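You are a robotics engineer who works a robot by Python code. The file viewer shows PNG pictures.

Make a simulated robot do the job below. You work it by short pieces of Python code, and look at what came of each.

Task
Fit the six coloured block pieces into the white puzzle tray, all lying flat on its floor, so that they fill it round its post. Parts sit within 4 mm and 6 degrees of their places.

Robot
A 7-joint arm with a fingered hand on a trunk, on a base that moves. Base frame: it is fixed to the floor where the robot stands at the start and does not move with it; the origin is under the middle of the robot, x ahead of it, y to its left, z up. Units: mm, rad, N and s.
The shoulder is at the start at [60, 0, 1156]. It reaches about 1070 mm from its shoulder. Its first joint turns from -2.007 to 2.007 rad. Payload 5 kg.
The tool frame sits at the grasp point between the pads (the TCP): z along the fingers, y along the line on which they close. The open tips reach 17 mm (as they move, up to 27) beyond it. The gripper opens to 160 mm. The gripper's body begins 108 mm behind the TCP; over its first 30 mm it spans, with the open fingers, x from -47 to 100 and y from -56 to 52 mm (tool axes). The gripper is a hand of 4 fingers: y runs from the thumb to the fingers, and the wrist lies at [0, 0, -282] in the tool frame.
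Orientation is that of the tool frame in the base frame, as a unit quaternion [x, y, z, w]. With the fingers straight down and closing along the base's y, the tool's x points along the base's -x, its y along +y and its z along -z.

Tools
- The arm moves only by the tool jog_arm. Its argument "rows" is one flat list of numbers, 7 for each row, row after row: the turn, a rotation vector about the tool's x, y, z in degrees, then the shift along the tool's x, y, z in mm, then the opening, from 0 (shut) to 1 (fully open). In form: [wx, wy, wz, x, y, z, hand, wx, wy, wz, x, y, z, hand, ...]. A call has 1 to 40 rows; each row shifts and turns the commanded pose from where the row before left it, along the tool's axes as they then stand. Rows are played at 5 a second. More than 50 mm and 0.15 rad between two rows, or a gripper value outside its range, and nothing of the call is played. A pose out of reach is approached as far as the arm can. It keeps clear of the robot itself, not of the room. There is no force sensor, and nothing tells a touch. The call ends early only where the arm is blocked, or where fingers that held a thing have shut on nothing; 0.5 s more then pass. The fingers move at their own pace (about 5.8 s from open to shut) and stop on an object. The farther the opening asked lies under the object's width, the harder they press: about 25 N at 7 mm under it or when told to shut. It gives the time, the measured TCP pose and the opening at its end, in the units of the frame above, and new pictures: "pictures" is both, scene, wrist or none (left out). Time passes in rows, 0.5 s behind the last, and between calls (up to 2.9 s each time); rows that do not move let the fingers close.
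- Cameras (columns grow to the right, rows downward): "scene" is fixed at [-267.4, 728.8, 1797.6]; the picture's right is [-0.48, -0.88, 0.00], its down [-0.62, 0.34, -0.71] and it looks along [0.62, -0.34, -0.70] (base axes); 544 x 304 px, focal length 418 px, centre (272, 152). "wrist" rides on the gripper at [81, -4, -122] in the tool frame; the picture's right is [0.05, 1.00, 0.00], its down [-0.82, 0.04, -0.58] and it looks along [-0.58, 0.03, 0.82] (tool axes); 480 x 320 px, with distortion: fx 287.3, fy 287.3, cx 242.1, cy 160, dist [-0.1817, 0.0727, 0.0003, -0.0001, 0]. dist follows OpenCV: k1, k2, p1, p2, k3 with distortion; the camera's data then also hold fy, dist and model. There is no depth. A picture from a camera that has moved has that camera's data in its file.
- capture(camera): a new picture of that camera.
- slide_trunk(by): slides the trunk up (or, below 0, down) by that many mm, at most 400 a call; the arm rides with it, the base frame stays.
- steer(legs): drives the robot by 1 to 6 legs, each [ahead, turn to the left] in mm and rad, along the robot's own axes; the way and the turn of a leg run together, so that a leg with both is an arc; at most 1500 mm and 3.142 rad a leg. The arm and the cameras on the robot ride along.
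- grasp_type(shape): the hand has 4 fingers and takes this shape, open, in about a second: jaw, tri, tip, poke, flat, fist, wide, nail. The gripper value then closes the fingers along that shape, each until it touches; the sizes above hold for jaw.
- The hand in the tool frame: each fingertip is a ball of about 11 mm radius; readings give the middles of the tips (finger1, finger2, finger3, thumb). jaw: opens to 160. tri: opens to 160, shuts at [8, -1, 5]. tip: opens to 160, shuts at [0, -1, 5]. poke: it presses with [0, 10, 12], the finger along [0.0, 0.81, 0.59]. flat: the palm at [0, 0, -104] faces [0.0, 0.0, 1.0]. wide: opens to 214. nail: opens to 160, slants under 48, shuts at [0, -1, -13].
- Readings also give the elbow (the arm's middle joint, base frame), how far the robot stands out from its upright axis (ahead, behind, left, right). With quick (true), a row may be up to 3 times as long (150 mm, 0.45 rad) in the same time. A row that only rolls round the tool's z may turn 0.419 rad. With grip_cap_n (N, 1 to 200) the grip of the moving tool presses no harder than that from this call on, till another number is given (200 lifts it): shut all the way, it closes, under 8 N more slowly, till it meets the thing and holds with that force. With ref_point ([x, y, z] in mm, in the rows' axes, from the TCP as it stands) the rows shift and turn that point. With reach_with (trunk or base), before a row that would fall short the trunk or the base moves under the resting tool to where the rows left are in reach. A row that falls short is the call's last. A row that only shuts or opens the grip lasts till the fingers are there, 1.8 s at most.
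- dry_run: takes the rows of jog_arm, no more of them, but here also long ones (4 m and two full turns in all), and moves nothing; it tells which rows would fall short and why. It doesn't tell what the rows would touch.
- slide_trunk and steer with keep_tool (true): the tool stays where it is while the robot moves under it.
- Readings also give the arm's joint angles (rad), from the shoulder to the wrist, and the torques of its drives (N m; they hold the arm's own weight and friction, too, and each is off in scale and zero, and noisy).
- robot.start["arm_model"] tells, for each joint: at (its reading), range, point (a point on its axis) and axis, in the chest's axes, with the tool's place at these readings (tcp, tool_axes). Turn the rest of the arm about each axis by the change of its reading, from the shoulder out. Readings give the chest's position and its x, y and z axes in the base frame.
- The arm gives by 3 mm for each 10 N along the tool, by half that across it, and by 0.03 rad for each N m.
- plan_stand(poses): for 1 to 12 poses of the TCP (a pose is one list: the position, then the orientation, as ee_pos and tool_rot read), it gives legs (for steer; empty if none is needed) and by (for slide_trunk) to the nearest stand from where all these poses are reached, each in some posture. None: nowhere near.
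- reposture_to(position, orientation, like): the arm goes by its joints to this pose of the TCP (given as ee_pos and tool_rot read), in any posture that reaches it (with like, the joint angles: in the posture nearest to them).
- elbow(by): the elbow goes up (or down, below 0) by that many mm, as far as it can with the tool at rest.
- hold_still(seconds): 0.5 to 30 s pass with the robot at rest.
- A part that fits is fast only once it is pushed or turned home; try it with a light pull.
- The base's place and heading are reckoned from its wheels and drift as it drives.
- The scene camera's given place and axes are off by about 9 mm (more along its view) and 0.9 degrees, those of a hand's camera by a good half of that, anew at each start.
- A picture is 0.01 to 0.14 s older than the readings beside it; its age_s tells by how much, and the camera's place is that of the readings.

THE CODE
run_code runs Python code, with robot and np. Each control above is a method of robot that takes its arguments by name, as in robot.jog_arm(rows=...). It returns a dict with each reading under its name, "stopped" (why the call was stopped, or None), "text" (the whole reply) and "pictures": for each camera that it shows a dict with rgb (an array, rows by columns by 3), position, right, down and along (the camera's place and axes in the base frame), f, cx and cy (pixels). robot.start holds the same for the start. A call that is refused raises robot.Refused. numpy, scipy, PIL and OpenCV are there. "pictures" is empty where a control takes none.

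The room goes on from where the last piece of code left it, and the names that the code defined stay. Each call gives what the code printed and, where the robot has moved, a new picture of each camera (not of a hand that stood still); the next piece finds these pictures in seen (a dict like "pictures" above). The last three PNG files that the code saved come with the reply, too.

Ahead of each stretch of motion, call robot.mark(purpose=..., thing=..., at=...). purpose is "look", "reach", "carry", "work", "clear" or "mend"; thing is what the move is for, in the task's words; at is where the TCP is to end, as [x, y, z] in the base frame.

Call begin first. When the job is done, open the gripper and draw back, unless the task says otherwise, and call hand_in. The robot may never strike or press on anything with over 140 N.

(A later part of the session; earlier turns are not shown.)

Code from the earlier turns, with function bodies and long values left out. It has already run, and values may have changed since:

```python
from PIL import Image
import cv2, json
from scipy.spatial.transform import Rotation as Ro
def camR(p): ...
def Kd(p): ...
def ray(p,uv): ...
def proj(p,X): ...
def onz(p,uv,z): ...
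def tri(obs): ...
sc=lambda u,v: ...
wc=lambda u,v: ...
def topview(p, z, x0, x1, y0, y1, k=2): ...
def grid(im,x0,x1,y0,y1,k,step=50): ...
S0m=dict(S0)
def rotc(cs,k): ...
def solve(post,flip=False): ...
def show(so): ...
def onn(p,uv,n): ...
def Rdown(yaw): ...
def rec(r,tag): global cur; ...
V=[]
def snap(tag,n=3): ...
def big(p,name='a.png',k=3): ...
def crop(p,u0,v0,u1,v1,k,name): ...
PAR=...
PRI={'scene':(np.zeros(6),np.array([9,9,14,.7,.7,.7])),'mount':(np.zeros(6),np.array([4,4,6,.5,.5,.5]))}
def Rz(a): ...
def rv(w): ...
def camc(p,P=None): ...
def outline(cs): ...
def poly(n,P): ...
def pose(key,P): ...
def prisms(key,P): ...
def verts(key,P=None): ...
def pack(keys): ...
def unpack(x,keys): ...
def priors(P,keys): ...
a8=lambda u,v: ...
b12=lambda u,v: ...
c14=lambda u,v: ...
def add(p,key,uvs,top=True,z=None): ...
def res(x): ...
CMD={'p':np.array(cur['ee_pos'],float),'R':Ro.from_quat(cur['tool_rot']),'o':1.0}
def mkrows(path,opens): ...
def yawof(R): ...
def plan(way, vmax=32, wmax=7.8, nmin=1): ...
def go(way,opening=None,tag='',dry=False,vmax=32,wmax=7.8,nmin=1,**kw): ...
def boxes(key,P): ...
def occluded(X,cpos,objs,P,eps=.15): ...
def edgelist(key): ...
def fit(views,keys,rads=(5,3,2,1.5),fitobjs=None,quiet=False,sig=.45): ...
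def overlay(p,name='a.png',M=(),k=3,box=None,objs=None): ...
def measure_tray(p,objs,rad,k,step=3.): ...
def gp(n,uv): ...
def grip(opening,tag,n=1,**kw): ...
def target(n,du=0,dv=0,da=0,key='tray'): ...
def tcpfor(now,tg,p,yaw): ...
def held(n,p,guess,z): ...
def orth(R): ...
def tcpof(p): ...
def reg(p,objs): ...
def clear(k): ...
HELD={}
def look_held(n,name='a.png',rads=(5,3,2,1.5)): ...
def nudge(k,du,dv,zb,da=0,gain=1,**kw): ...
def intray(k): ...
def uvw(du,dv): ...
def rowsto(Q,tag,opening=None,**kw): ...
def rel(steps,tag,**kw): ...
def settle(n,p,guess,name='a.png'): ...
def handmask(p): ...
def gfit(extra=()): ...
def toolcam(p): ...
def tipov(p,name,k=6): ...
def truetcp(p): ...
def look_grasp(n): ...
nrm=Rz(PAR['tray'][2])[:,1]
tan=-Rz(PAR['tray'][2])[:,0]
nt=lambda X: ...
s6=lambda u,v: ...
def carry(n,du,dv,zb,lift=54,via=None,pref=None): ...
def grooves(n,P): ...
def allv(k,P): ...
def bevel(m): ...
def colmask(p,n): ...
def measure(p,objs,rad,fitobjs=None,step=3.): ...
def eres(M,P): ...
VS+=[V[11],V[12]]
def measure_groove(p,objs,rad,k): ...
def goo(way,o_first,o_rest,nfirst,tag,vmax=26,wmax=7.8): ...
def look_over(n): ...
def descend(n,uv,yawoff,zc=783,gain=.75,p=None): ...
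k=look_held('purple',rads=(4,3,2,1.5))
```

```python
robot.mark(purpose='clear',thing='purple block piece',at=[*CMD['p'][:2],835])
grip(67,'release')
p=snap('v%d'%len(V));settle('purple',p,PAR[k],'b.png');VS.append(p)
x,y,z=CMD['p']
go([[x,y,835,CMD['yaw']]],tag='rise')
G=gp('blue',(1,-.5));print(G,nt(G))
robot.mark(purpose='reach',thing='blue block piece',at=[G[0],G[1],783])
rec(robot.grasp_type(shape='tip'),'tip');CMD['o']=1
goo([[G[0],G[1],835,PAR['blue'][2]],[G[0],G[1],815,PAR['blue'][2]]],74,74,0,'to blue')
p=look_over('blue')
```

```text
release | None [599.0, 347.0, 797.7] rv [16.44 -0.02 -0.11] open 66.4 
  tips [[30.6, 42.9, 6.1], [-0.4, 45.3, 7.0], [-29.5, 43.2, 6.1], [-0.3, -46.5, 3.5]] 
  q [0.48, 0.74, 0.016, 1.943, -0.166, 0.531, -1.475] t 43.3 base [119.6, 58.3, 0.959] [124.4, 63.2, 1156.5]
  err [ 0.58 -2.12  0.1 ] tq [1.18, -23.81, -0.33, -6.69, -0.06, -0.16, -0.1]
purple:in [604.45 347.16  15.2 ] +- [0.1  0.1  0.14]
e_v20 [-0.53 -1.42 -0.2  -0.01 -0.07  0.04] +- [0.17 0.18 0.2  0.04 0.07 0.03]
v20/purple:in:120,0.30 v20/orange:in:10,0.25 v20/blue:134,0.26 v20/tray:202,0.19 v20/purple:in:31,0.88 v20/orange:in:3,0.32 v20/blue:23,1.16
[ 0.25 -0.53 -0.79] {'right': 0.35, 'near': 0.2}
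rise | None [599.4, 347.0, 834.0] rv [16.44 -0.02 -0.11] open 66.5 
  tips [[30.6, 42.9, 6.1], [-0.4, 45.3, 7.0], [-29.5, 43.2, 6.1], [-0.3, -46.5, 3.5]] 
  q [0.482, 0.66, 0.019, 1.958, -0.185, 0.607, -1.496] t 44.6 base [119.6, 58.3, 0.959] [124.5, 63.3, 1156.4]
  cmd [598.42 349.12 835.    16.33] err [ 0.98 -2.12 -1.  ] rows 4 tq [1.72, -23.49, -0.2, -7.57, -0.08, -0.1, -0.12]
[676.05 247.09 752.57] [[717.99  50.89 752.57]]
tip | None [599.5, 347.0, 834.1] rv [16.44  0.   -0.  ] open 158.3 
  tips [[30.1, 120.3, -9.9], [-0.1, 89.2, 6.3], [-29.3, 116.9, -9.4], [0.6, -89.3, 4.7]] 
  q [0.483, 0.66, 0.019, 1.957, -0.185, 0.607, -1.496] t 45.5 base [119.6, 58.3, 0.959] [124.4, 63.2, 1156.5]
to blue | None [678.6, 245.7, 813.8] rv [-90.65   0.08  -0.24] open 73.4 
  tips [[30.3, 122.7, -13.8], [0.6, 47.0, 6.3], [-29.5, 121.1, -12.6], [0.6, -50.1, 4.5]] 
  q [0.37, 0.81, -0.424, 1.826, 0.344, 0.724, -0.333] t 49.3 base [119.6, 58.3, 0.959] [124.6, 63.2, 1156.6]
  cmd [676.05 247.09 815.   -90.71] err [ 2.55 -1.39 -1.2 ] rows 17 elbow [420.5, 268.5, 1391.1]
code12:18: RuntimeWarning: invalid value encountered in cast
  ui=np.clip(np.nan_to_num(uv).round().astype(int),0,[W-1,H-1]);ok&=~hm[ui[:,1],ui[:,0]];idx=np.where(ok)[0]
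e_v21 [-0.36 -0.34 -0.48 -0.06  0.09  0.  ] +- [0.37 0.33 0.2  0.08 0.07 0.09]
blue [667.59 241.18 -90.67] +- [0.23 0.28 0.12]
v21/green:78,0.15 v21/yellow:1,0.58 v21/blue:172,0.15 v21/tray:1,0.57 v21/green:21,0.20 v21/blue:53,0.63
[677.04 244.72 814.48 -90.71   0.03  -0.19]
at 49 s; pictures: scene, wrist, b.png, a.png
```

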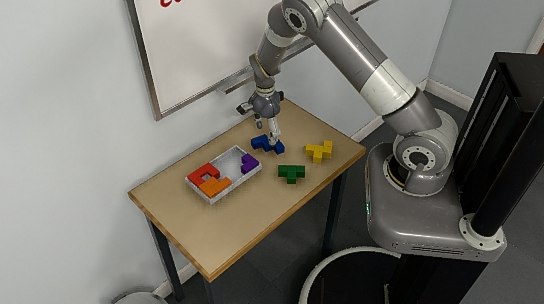

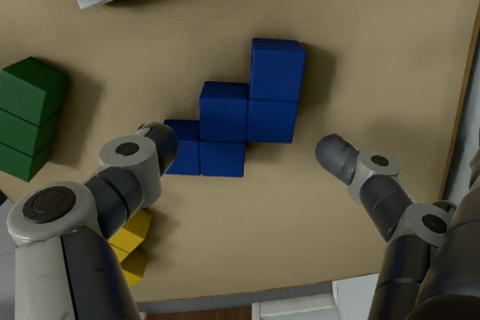

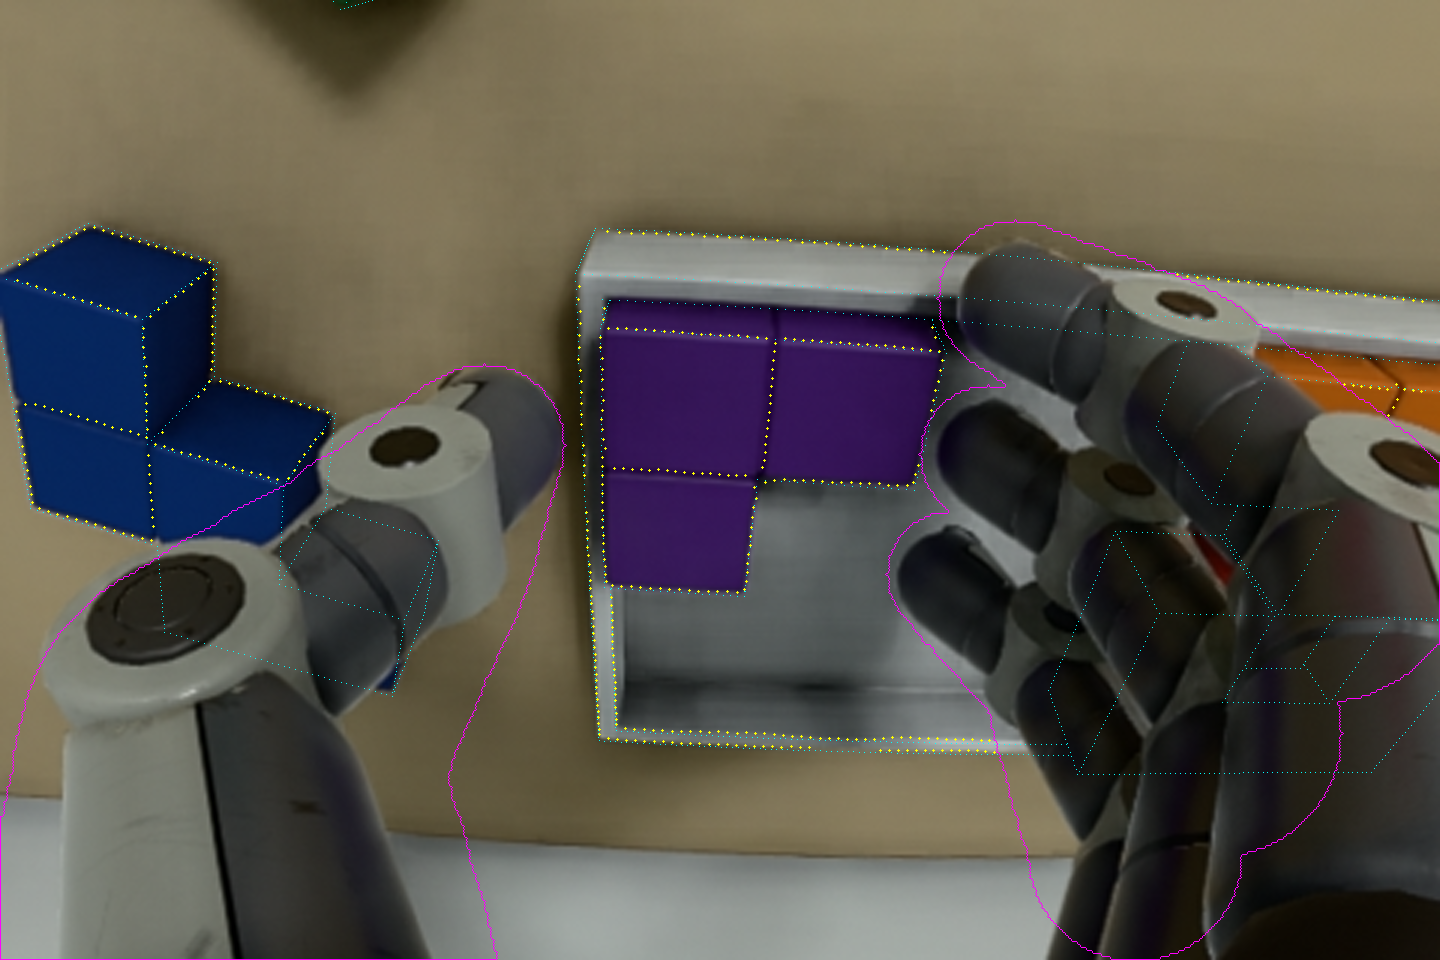

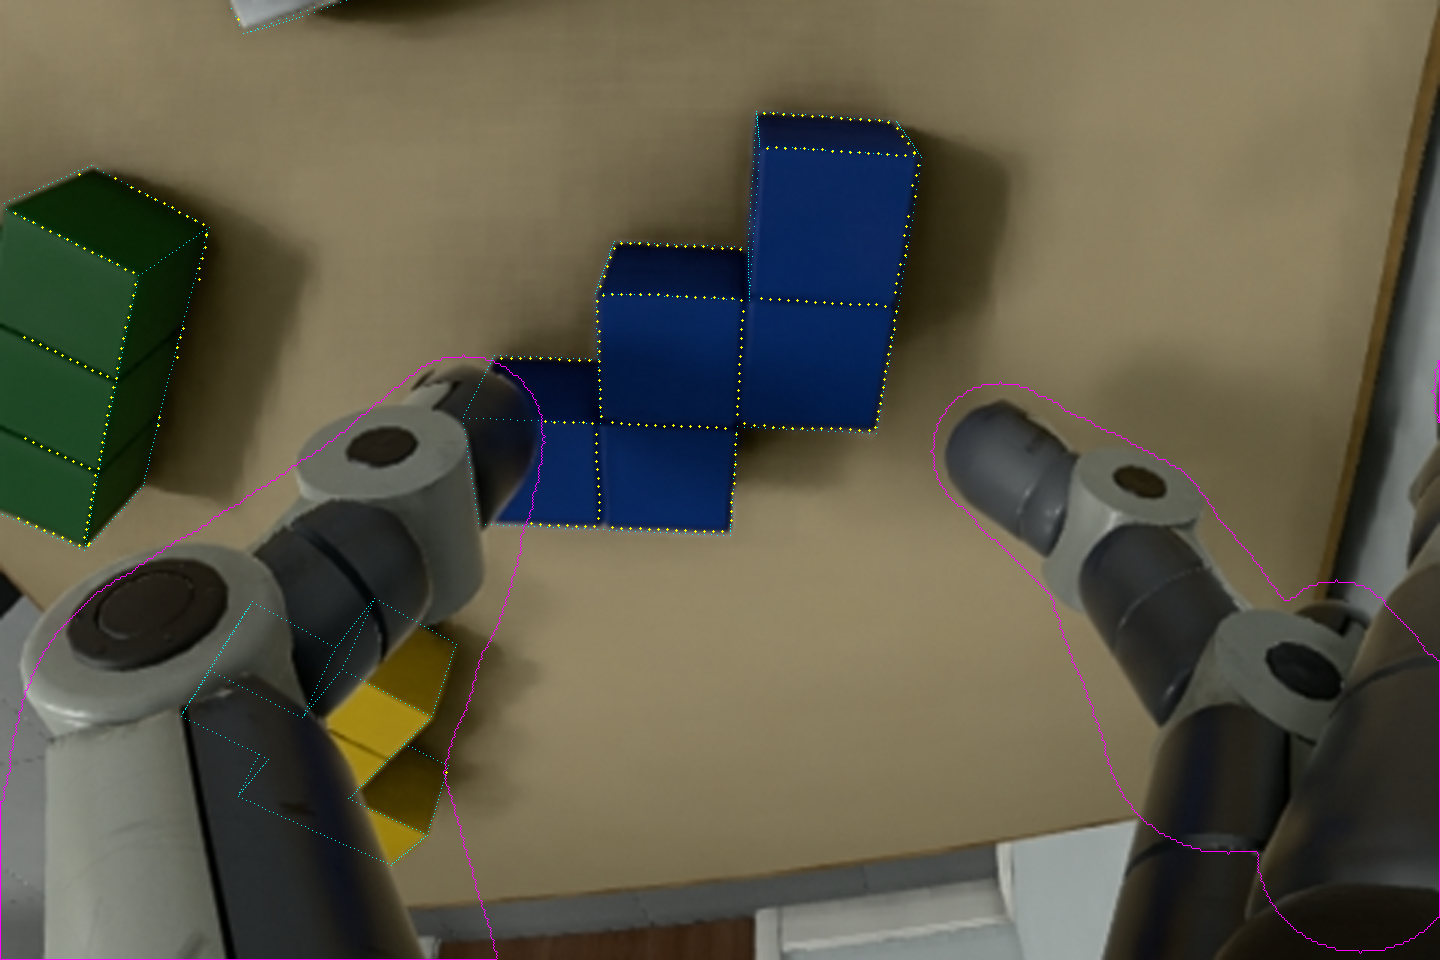

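```python
import warnings;warnings.filterwarnings('ignore')
descend('blue',(1,-.5),0,zc=783.3,gain=1)
grip(48,'close',grip_cap_n=12)
k=look_grasp('blue')
```

```text
down | None [676.0, 247.7, 782.2] rv [-90.65   0.08  -0.08] open 73.4 
  tips [[29.5, 124.9, -16.1], [0.6, 47.0, 6.3], [-29.5, 121.1, -12.6], [0.6, -50.1, 4.5]] 
  q [0.391, 0.871, -0.387, 1.812, 0.389, 0.663, -0.335] t 50.4 base [119.6, 58.3, 0.959] [124.5, 63.2, 1156.6]
  cmd [675.66 249.43 783.3  -90.67] err [ 0.34 -1.73 -1.1 ] rows 4 tq [1.58, -24.82, -4.22, -6.52, -0.02, -0.3, -0.11]
close | None [675.8, 247.7, 781.9] rv [-90.65   0.08  -0.08] open 54.4 
  tips [[29.7, 114.6, -5.9], [0.3, 36.4, 6.1], [-30.3, 111.9, -5.2], [0.5, -39.9, 3.7]] 
  q [0.393, 0.871, -0.387, 1.813, 0.389, 0.661, -0.335] t 51.5 base [119.6, 58.3, 0.959] [124.4, 63.2, 1156.6]
  err [ 0.14 -1.73 -1.4 ] tq [1.36, -25.47, -4.69, -7.13, -0.07, -0.31, -0.15]
blue:v22 [665.82 240.87 -90.04 752.74   0.41  -0.33] +- [0.28 0.16 0.14 0.34 0.23 0.23]
e_v22 [-0.19  0.12 -0.31  0.01  0.02 -0.03] +- [0.32 0.25 0.35 0.08 0.08 0.07]
v22/purple:in:8,0.19 v22/green:55,0.48 v22/blue:v22:149,0.20 v22/tray:10,0.08 v22/green:1,0.86 v22/blue:v22:56,0.52
[667.59 241.18 -90.67] [675.32 247.05 782.28 -90.63   0.04  -0.2 ]
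at 52 s; pictures: scene, wrist, a.png
```

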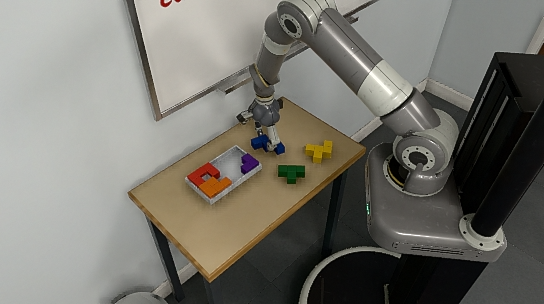

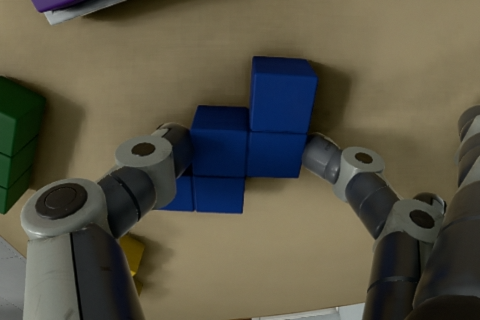

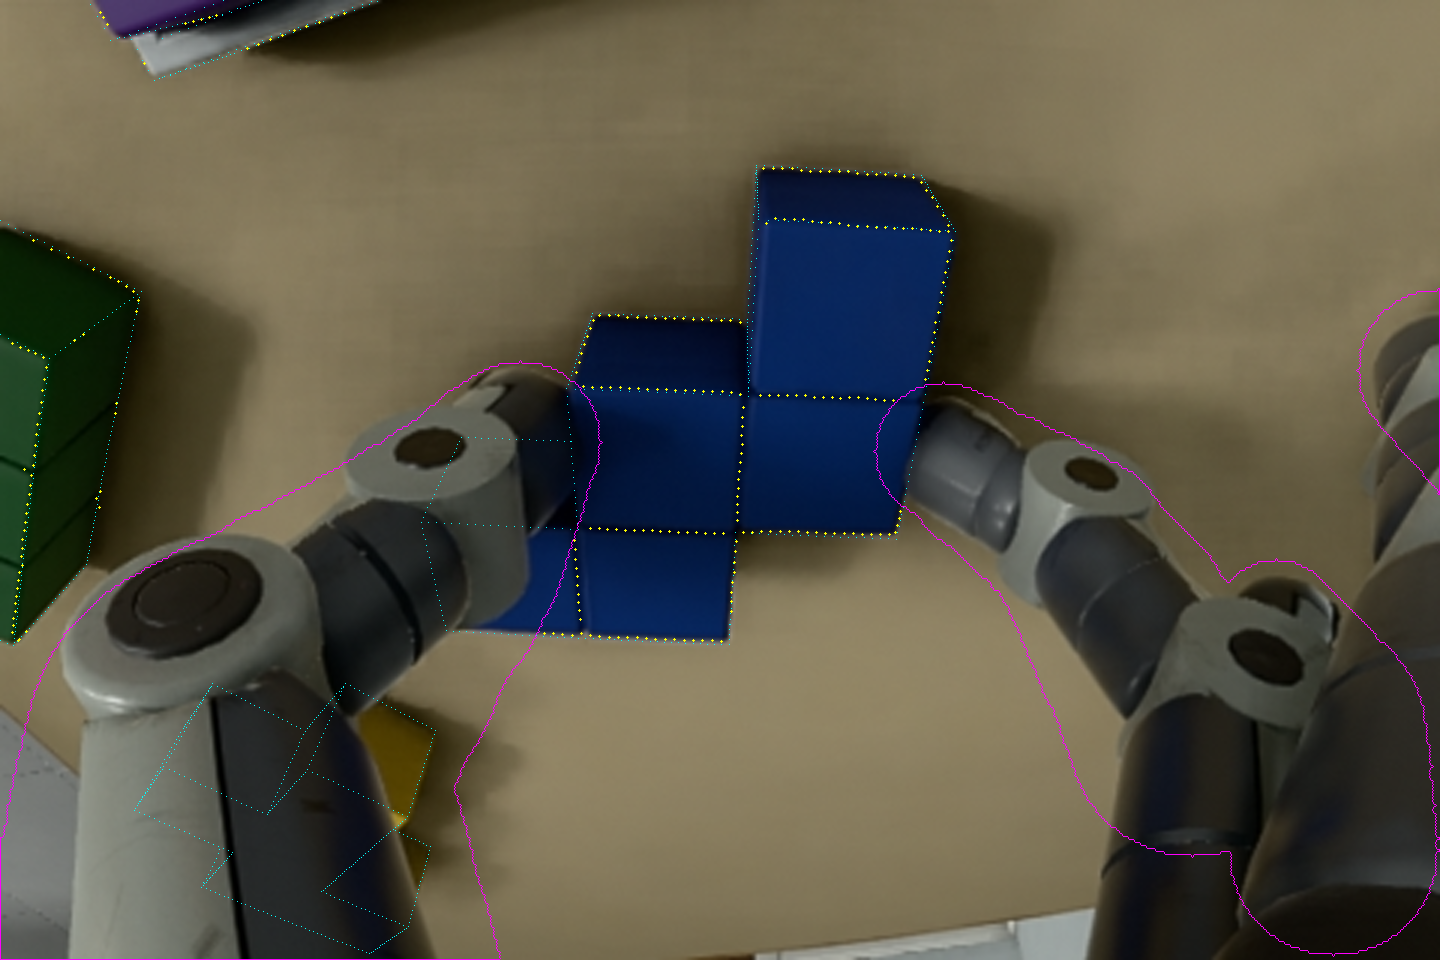

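```python
crop(S0m,200,70,260,105,20,'a.png')
im=np.array(Image.open('a.png'))
for t in (120,140,160):
    for n in (800,820,840,860,880):
        for z in (951,):
            X=nrm*n+tan*t+[0,0,z];u,v=(proj(camc(S0m),X)[0]+.5-[200,70])*20;cv2.circle(im,(int(u),int(v)),3,(0,255,255),-1);cv2.putText(im,f'{n},{t}',(int(u),int(v)),0,.4,(255,0,0))
Image.fromarray(im).save('a.png')
```

```text
at 52 s; pictures: a.png
```

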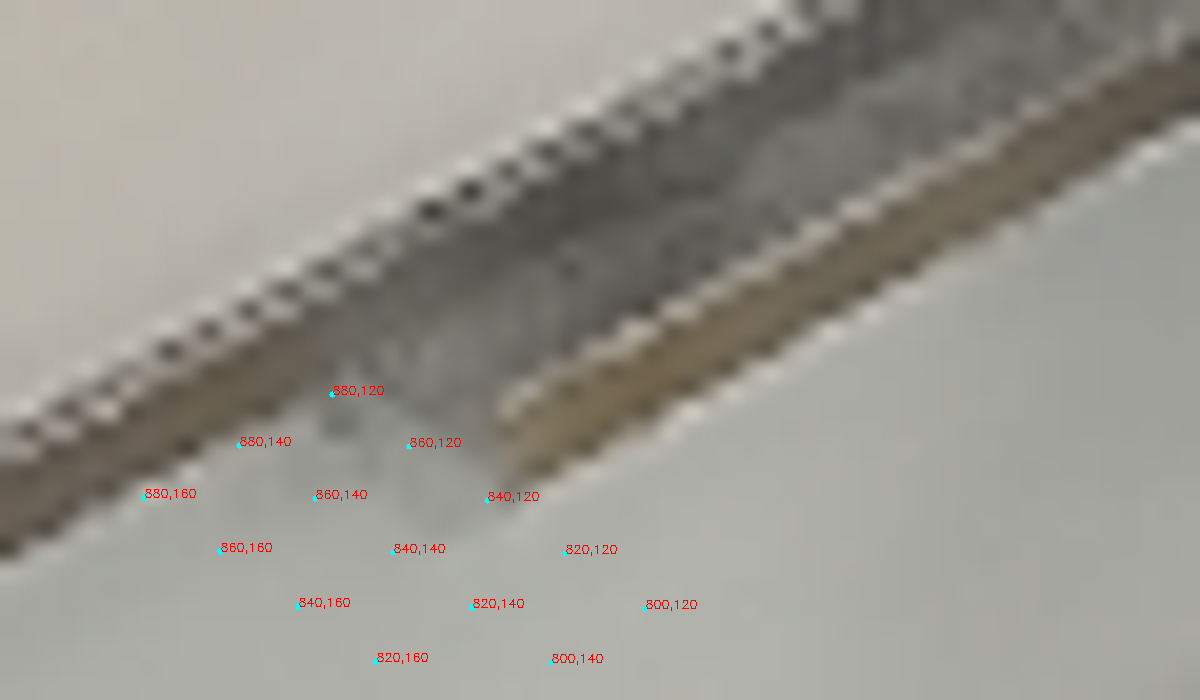

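```python
carry('blue',-2.5,0,39.5,lift=55,pref=np.array([.6,-2]))
k=look_held('blue',rads=(7,5,3,2,1.5))
```

```text
carry | None [651.1, 367.8, 822.9] rv [-164.37    0.21   -0.14] open 54.3 
  tips [[29.5, 94.7, 3.7], [0.3, 36.4, 6.1], [-30.1, 100.3, 3.3], [0.5, -39.9, 3.7]] 
  q [-0.091, 0.953, -0.761, 1.758, 0.63, 0.953, 0.894] t 54.8 base [119.6, 58.3, 0.959] [124.4, 63.3, 1156.3]
  cmd [ 650.56  370.08  822.8  -164.6 ] err [ 0.54 -2.28  0.1 ] rows 14 tq [1.6, -25.05, -8.33, -6.27, -0.07, -0.31, -0.14]
blue:v23 [ 643.08  376.18 -163.63  793.66   -0.8    -1.84] +- [0.14 0.18 0.14 0.22 0.39 0.24]
e_v23 [-0.11  1.97 -0.33 -0.22  0.15 -0.03] +- [0.15 0.17 0.16 0.04 0.05 0.03]
v23/purple:in:18,0.26 v23/orange:in:52,0.13 v23/red:in:157,0.23 v23/green:75,0.16 v23/blue:v23:132,0.18 v23/tray:187,0.15 v23/purple:in:17,0.14 v23/orange:in:33,0.61 v23/red:in:41,0.30 v23/green:21,0.17 v23/blue:v23:56,0.27
  in tray du,dv,da [-3.02  0.64  0.38] bottom over table 41.1 tilt [-0.8  -1.84] {'right': 4.05, 'far': 0.21, 'purple-v': 1.37, 'purple+u': 3.87}
at 55 s; pictures: scene, wrist, a.png
```

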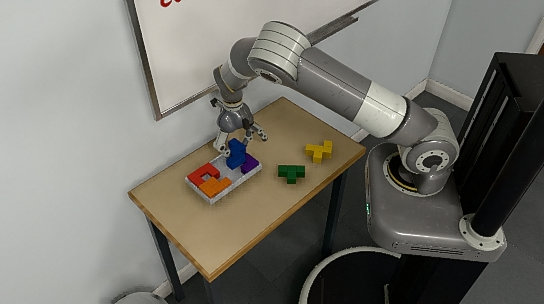

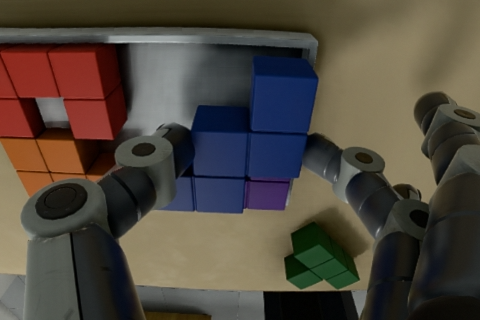

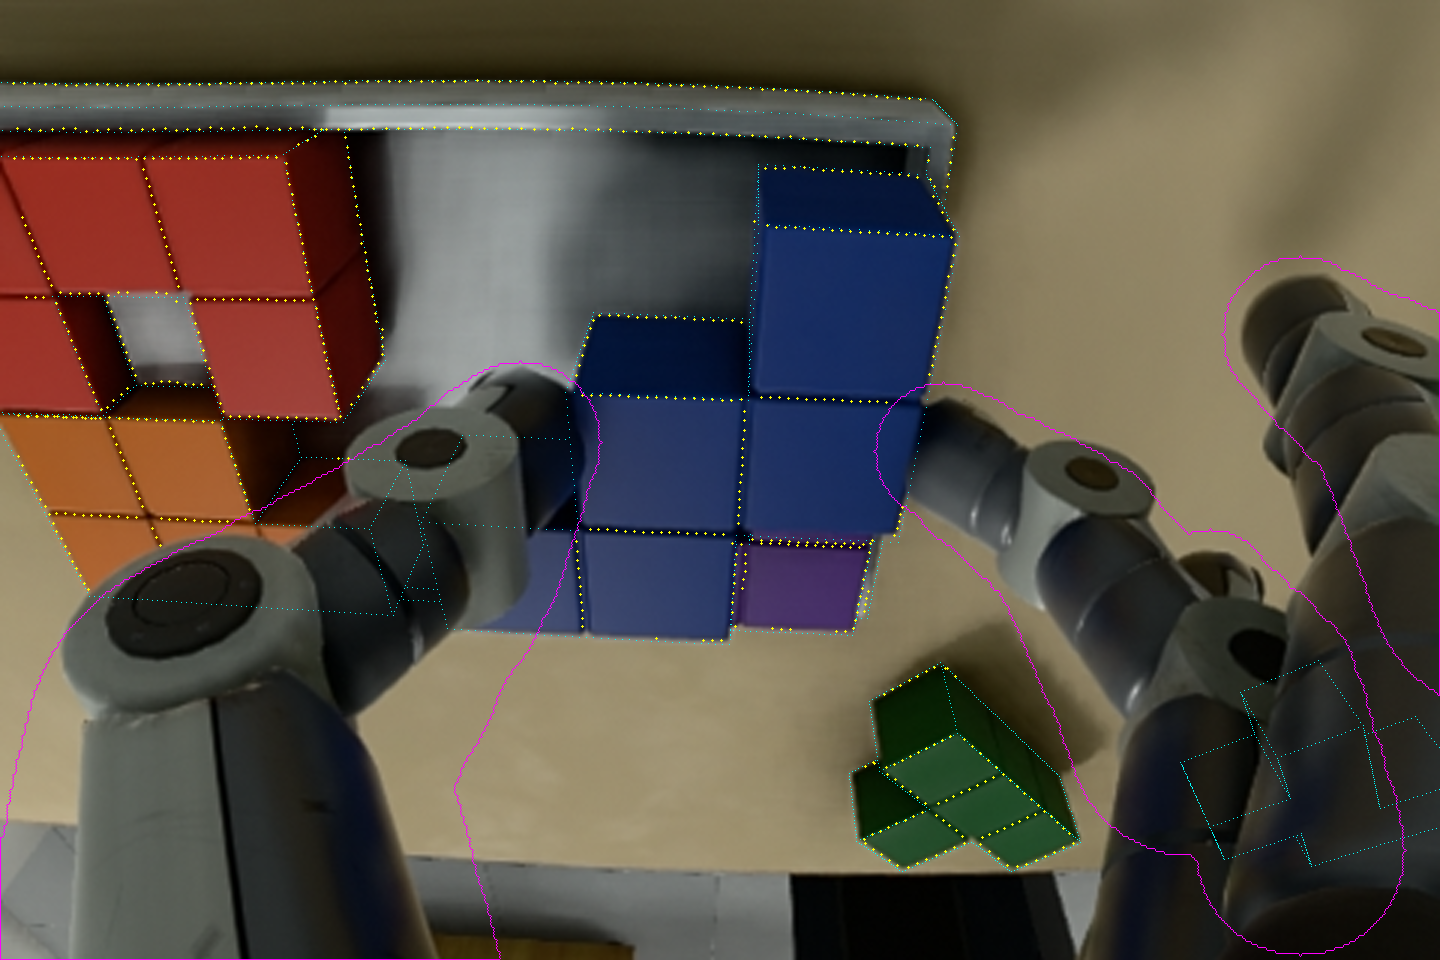

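```python
rel([(.2,0,-4,-.2),(.5,-.1,-9,-.3),(.9,-.5,-14,-.3)],'lower')
k=look_held('blue',rads=(4,3,2,1.5))
```

```text
lower | None [650.8, 368.7, 807.3] rv [-164.71    0.2    -0.26] open 54.3 
  tips [[29.5, 94.7, 3.7], [0.3, 36.4, 6.1], [-30.1, 100.3, 3.3], [0.5, -39.9, 3.7]] 
  q [-0.079, 0.977, -0.745, 1.754, 0.658, 0.929, 0.894] t 55.8 base [119.6, 58.3, 0.959] [124.5, 63.4, 1156.3]
  cmd [ 650.33  369.07  808.8  -164.9 ] err [ 0.47 -0.37 -1.5 ] tq [1.28, -25.39, -8.68, -6.39, -0.1, -0.35, -0.09]
blue:v24 [ 645.98  377.58 -163.15  782.39    1.03   -3.67] +- [0.14 0.23 0.15 0.22 0.48 0.33]
e_v24 [ 0.44  0.23  0.03 -0.14  0.08  0.07] +- [0.14 0.16 0.15 0.03 0.05 0.03]
v24/purple:in:29,0.13 v24/orange:in:37,0.11 v24/red:in:151,0.26 v24/green:83,0.23 v24/blue:v24:98,0.19 v24/tray:169,0.12 v24/purple:in:22,0.54 v24/orange:in:24,0.38 v24/red:in:30,0.34 v24/green:22,0.12 v24/blue:v24:58,0.58
  in tray du,dv,da [-3.57  3.82  0.86] bottom over table 29.8 tilt [ 1.03 -3.67] {'right': 4.52, 'far': -3.2, 'purple-v': 4.47, 'purple+u': 4.15}
at 56 s; pictures: scene, wrist, a.png
```

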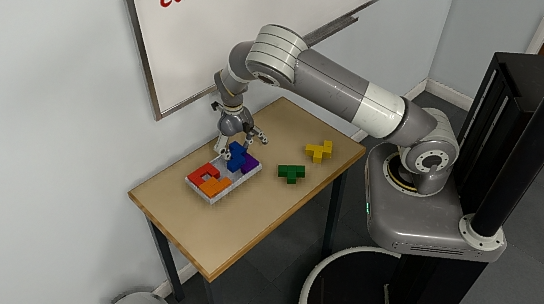

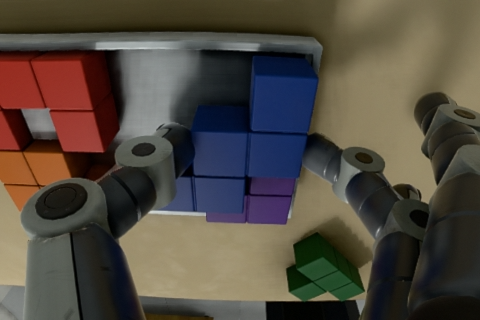

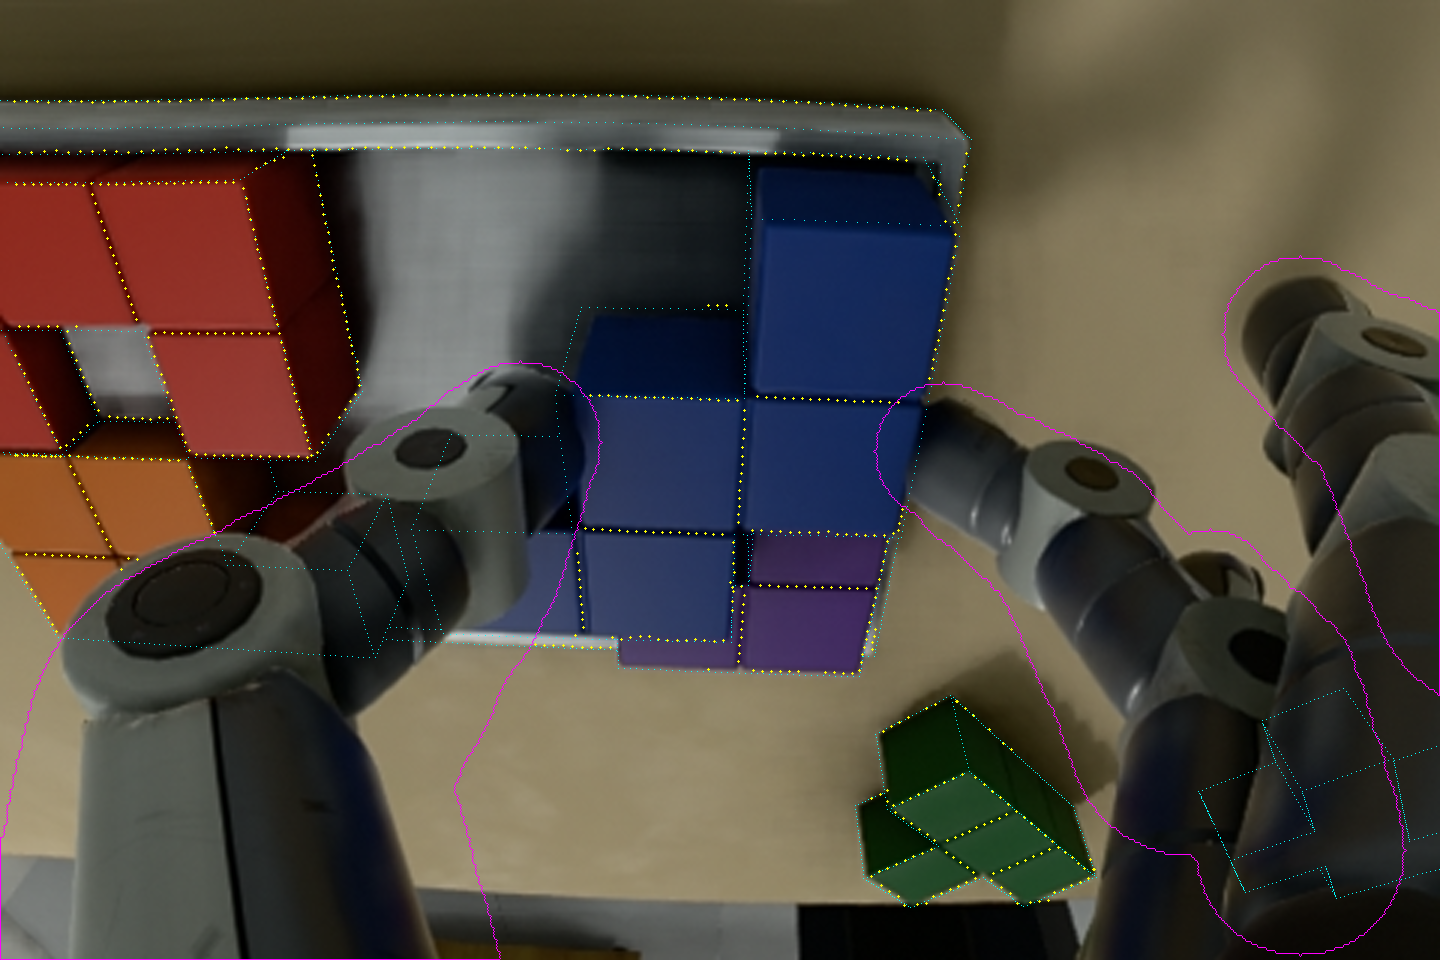

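```python
def setpose(k,R,t):
    a=np.degrees(np.arctan2(R[1,0]-R[0,1],R[0,0]+R[1,1]));w=Ro.from_matrix(R@Rz(a).T).as_rotvec(degrees=True);PAR[k]=np.array([t[0],t[1],a,t[2],w[0],w[1]])
def transfer(p0,k0,p,k):
    c0,c=camc(p0),camc(p);R,t=pose(k0,PAR);D=camR(c)@camR(c0).T;setpose(k,D@R,D@(t-c0['position'])+c['position'])
def report(k,lab=''): print(' ',lab,'du,dv,da',intray(k),'bottom',round(PAR[k][3]-PAR['zt'][0],1),'tilt',PAR[k][4:],clear(k))
def look_held(n,name='a.png',rads=(3,2,1.5),p=None,last=None,ps=.5):
    p=p or snap('v%d'%len(V));p0,k0=last or HELD['last'];k=held(n,p,np.zeros(3),0);e='e_'+p['tag']
    transfer(p0,k0,p,k);fit([p],[e],rads=(6,4,2,1.5),fitobjs=p['objs'][:-1],quiet=True);transfer(p0,k0,p,k);report(k,'rigid')
    PRI[k]=(PAR[k].copy(),np.full(6,ps));M=fit([p],[k,e],rads=rads,quiet=True);overlay(p,name,M);HELD['last']=(p,k);report(k,'fit  ')
    print('  ',' '.join(f"{m['k']}:{len(e)},{np.median(abs(e)):.2f}" for m,e in zip(M,eres(M,PAR))));return k
k=look_held('blue',p=V[24],last=(V[23],'blue:v23'))
```

```text
rigid du,dv,da [-2.41  0.23 -0.06] bottom 26.3 tilt [-0.86 -1.89] {'right': 3.46, 'far': 0.88, 'purple-v': 1.09, 'purple+u': 3.55}
  fit   du,dv,da [-2.58  0.28 -0.22] bottom 26.6 tilt [-0.69 -1.56] {'right': 3.48, 'far': 0.84, 'purple-v': 1.18, 'purple+u': 3.83}
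   purple:in:28,0.12 orange:in:37,0.11 red:in:151,0.26 green:83,0.24 blue:v24:123,0.26 tray:184,0.13 purple:in:22,0.53 orange:in:24,0.38 red:in:30,0.33 green:22,0.11 blue:v24:56,0.15
at 56 s; pictures: a.png
```

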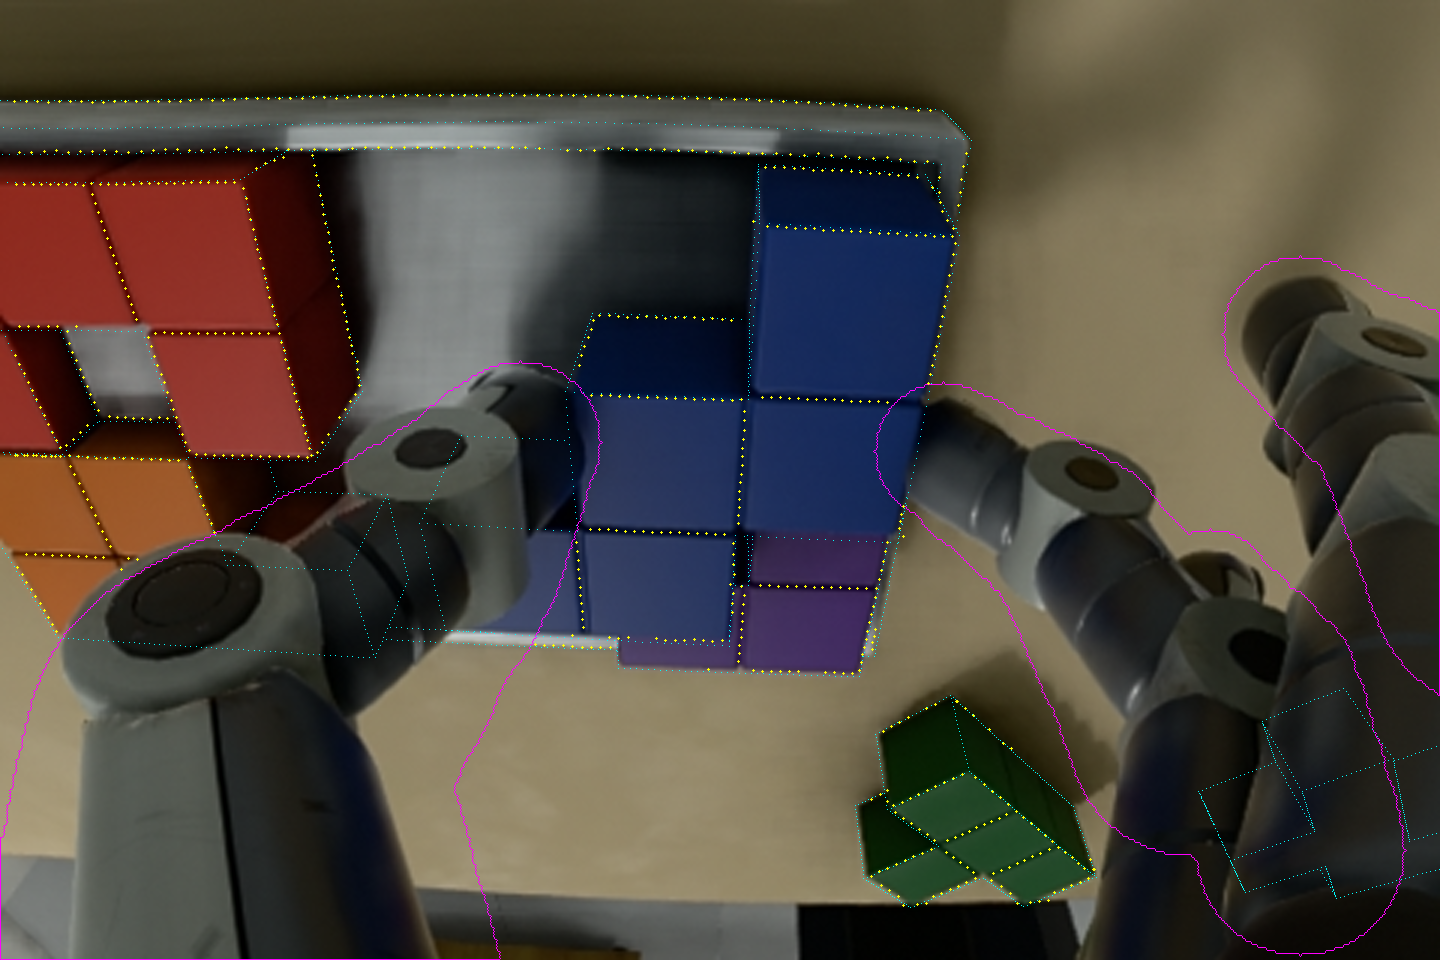

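```python
rel([(.3,-.1,-3,0),(.9,-.2,-6.5,0),(2.1,-.3,-10,0),(3.1,-.3,-12.5,0)],'insert')
k=look_held('blue')
```

```text
insert | None [652.3, 365.4, 796.1] rv [-164.71    0.21   -0.14] open 54.3 
  tips [[29.5, 94.7, 3.7], [0.3, 36.4, 6.1], [-30.1, 100.3, 3.3], [0.5, -39.9, 3.7]] 
  q [-0.063, 0.995, -0.728, 1.751, 0.682, 0.908, 0.881] t 56.9 base [119.6, 58.3, 0.959] [124.4, 63.3, 1156.3]
  cmd [ 650.89  366.01  796.3  -164.9 ] err [ 1.41 -0.61 -0.2 ] tq [2.27, -24.72, -9.1, -5.98, -0.23, -0.47, -0.11]
  rigid du,dv,da [ 0.51  0.1  -0.19] bottom 14.2 tilt [-0.61 -1.56] {'right': 0.41, 'far': 1.02, 'purple-v': 1.01, 'purple+u': 0.71}
  fit   du,dv,da [ 0.32  0.31 -0.3 ] bottom 14.3 tilt [-0.36 -1.7 ] {'right': 0.51, 'far': 0.83, 'purple-v': 1.26, 'purple+u': 0.98}
   purple:in:29,0.08 orange:in:23,0.11 red:in:125,0.19 green:83,0.26 blue:v25:110,0.32 tray:168,0.11 purple:in:22,0.50 orange:in:21,0.26 red:in:33,0.25 green:22,0.11 blue:v25:56,0.11
at 57 s; pictures: scene, wrist, a.png
```

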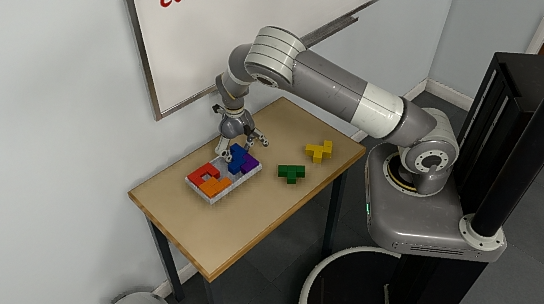

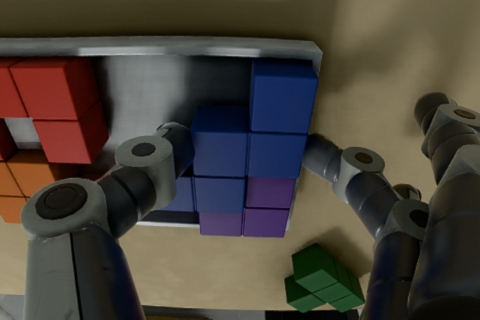

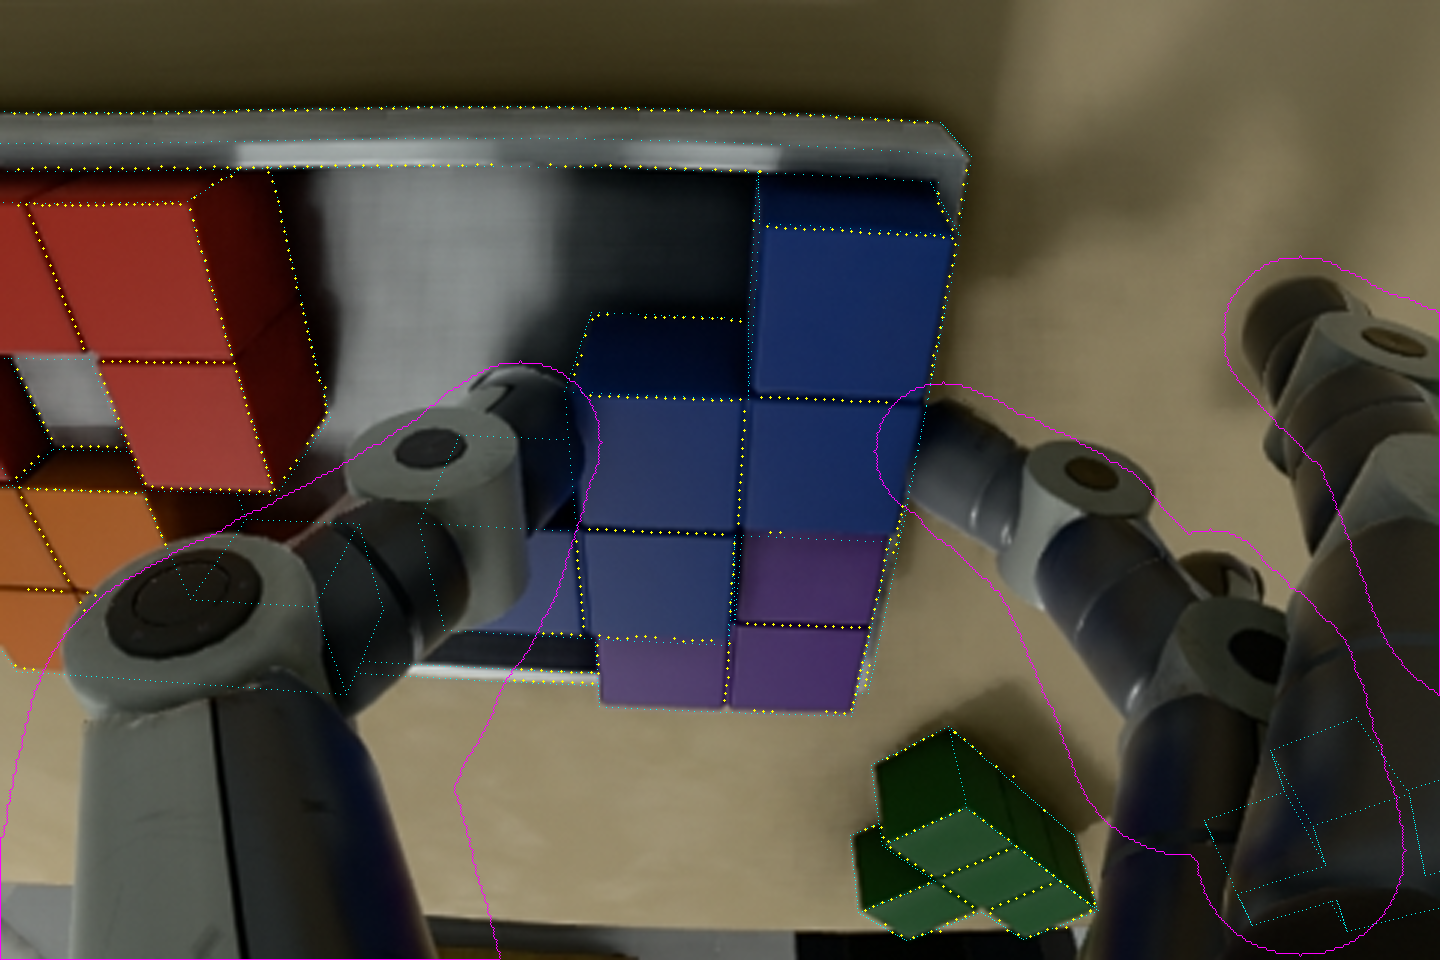

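```python
robot.mark(purpose='clear',thing='blue block piece',at=[*CMD['p'][:2],835])
grip(67,'release')
p=snap('v%d'%len(V));settle('blue',p,PAR[k],'b.png');VS.append(p)
G=gp('yellow',(1,-1));print(G,nt(G));x,y,z=CMD['p']
robot.mark(purpose='reach',thing='yellow block piece',at=[G[0],G[1],783])
goo([[x,y,840,CMD['yaw']],[G[0],G[1],840,PAR['yellow'][2]+90],[G[0],G[1],815,PAR['yellow'][2]+90]],67,104,3,'to yellow')
p=look_over('yellow')
```

```text
release | None [652.4, 365.4, 795.9] rv [-164.71    0.1    -0.13] open 66.2 
  tips [[29.8, 124.8, -13.8], [0.6, 43.0, 6.1], [-29.7, 118.8, -9.4], [-0.7, -45.9, 3.8]] 
  q [-0.063, 0.997, -0.728, 1.751, 0.682, 0.908, 0.881] t 58.4 base [119.6, 58.3, 0.959] [124.3, 63.3, 1156.3]
  err [ 1.51 -0.61 -0.4 ] tq [1.18, -24.9, -8.52, -6.15, -0.16, -0.26, -0.11]
blue:in [ 642.63  372.74 -164.79] +- [0.09 0.08 0.12]
e_v26 [ 0.17  0.54  0.23 -0.06  0.11 -0.02] +- [0.13 0.16 0.13 0.04 0.05 0.03]
v26/purple:in:68,0.28 v26/orange:in:22,0.10 v26/red:in:128,0.20 v26/green:82,0.21 v26/blue:in:148,0.31 v26/tray:185,0.13 v26/purple:in:23,0.61 v26/orange:in:17,0.34 v26/red:in:33,0.35 v26/green:22,0.08 v26/blue:in:58,0.39
[ 0.17 -0.74 -0.79] {'right': 0.21, 'far': 1.94, 'purple-v': 0.36, 'purple+u': 1.45}
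[552.47 104.45 752.57] [[559.84 -52.1  752.57]]
to yellow | None [554.3, 103.9, 815.4] rv [-38.54  -0.4    0.1 ] open 99.0 
  tips [[30.3, 124.4, -15.4], [0.4, 61.6, 6.1], [-29.4, 123.7, -15.4], [0.6, -63.6, 3.9]] 
  q [0.834, 0.571, -0.159, 2.279, 0.202, 0.353, -1.272] t 63.1 base [119.6, 58.3, 0.959] [124.4, 63.1, 1156.1]
  cmd [552.47 104.45 815.   -38.8 ] err [ 1.83 -0.55  0.4 ] rows 21 elbow [399.9, 136.8, 1460.9]
e_v27 [-0.   -0.   -0.13  0.05 -0.02  0.  ] +- [0.6  0.6  0.19 0.08 0.09 0.1 ]
yellow [ 549.73   98.68 -129.19] +- [0.67 0.66 0.12]
v27/yellow:218,0.21 v27/yellow:55,0.66
[553.88 103.79 815.7  -38.62  -0.41   0.17]
at 63 s; pictures: scene, wrist, b.png, a.png
```

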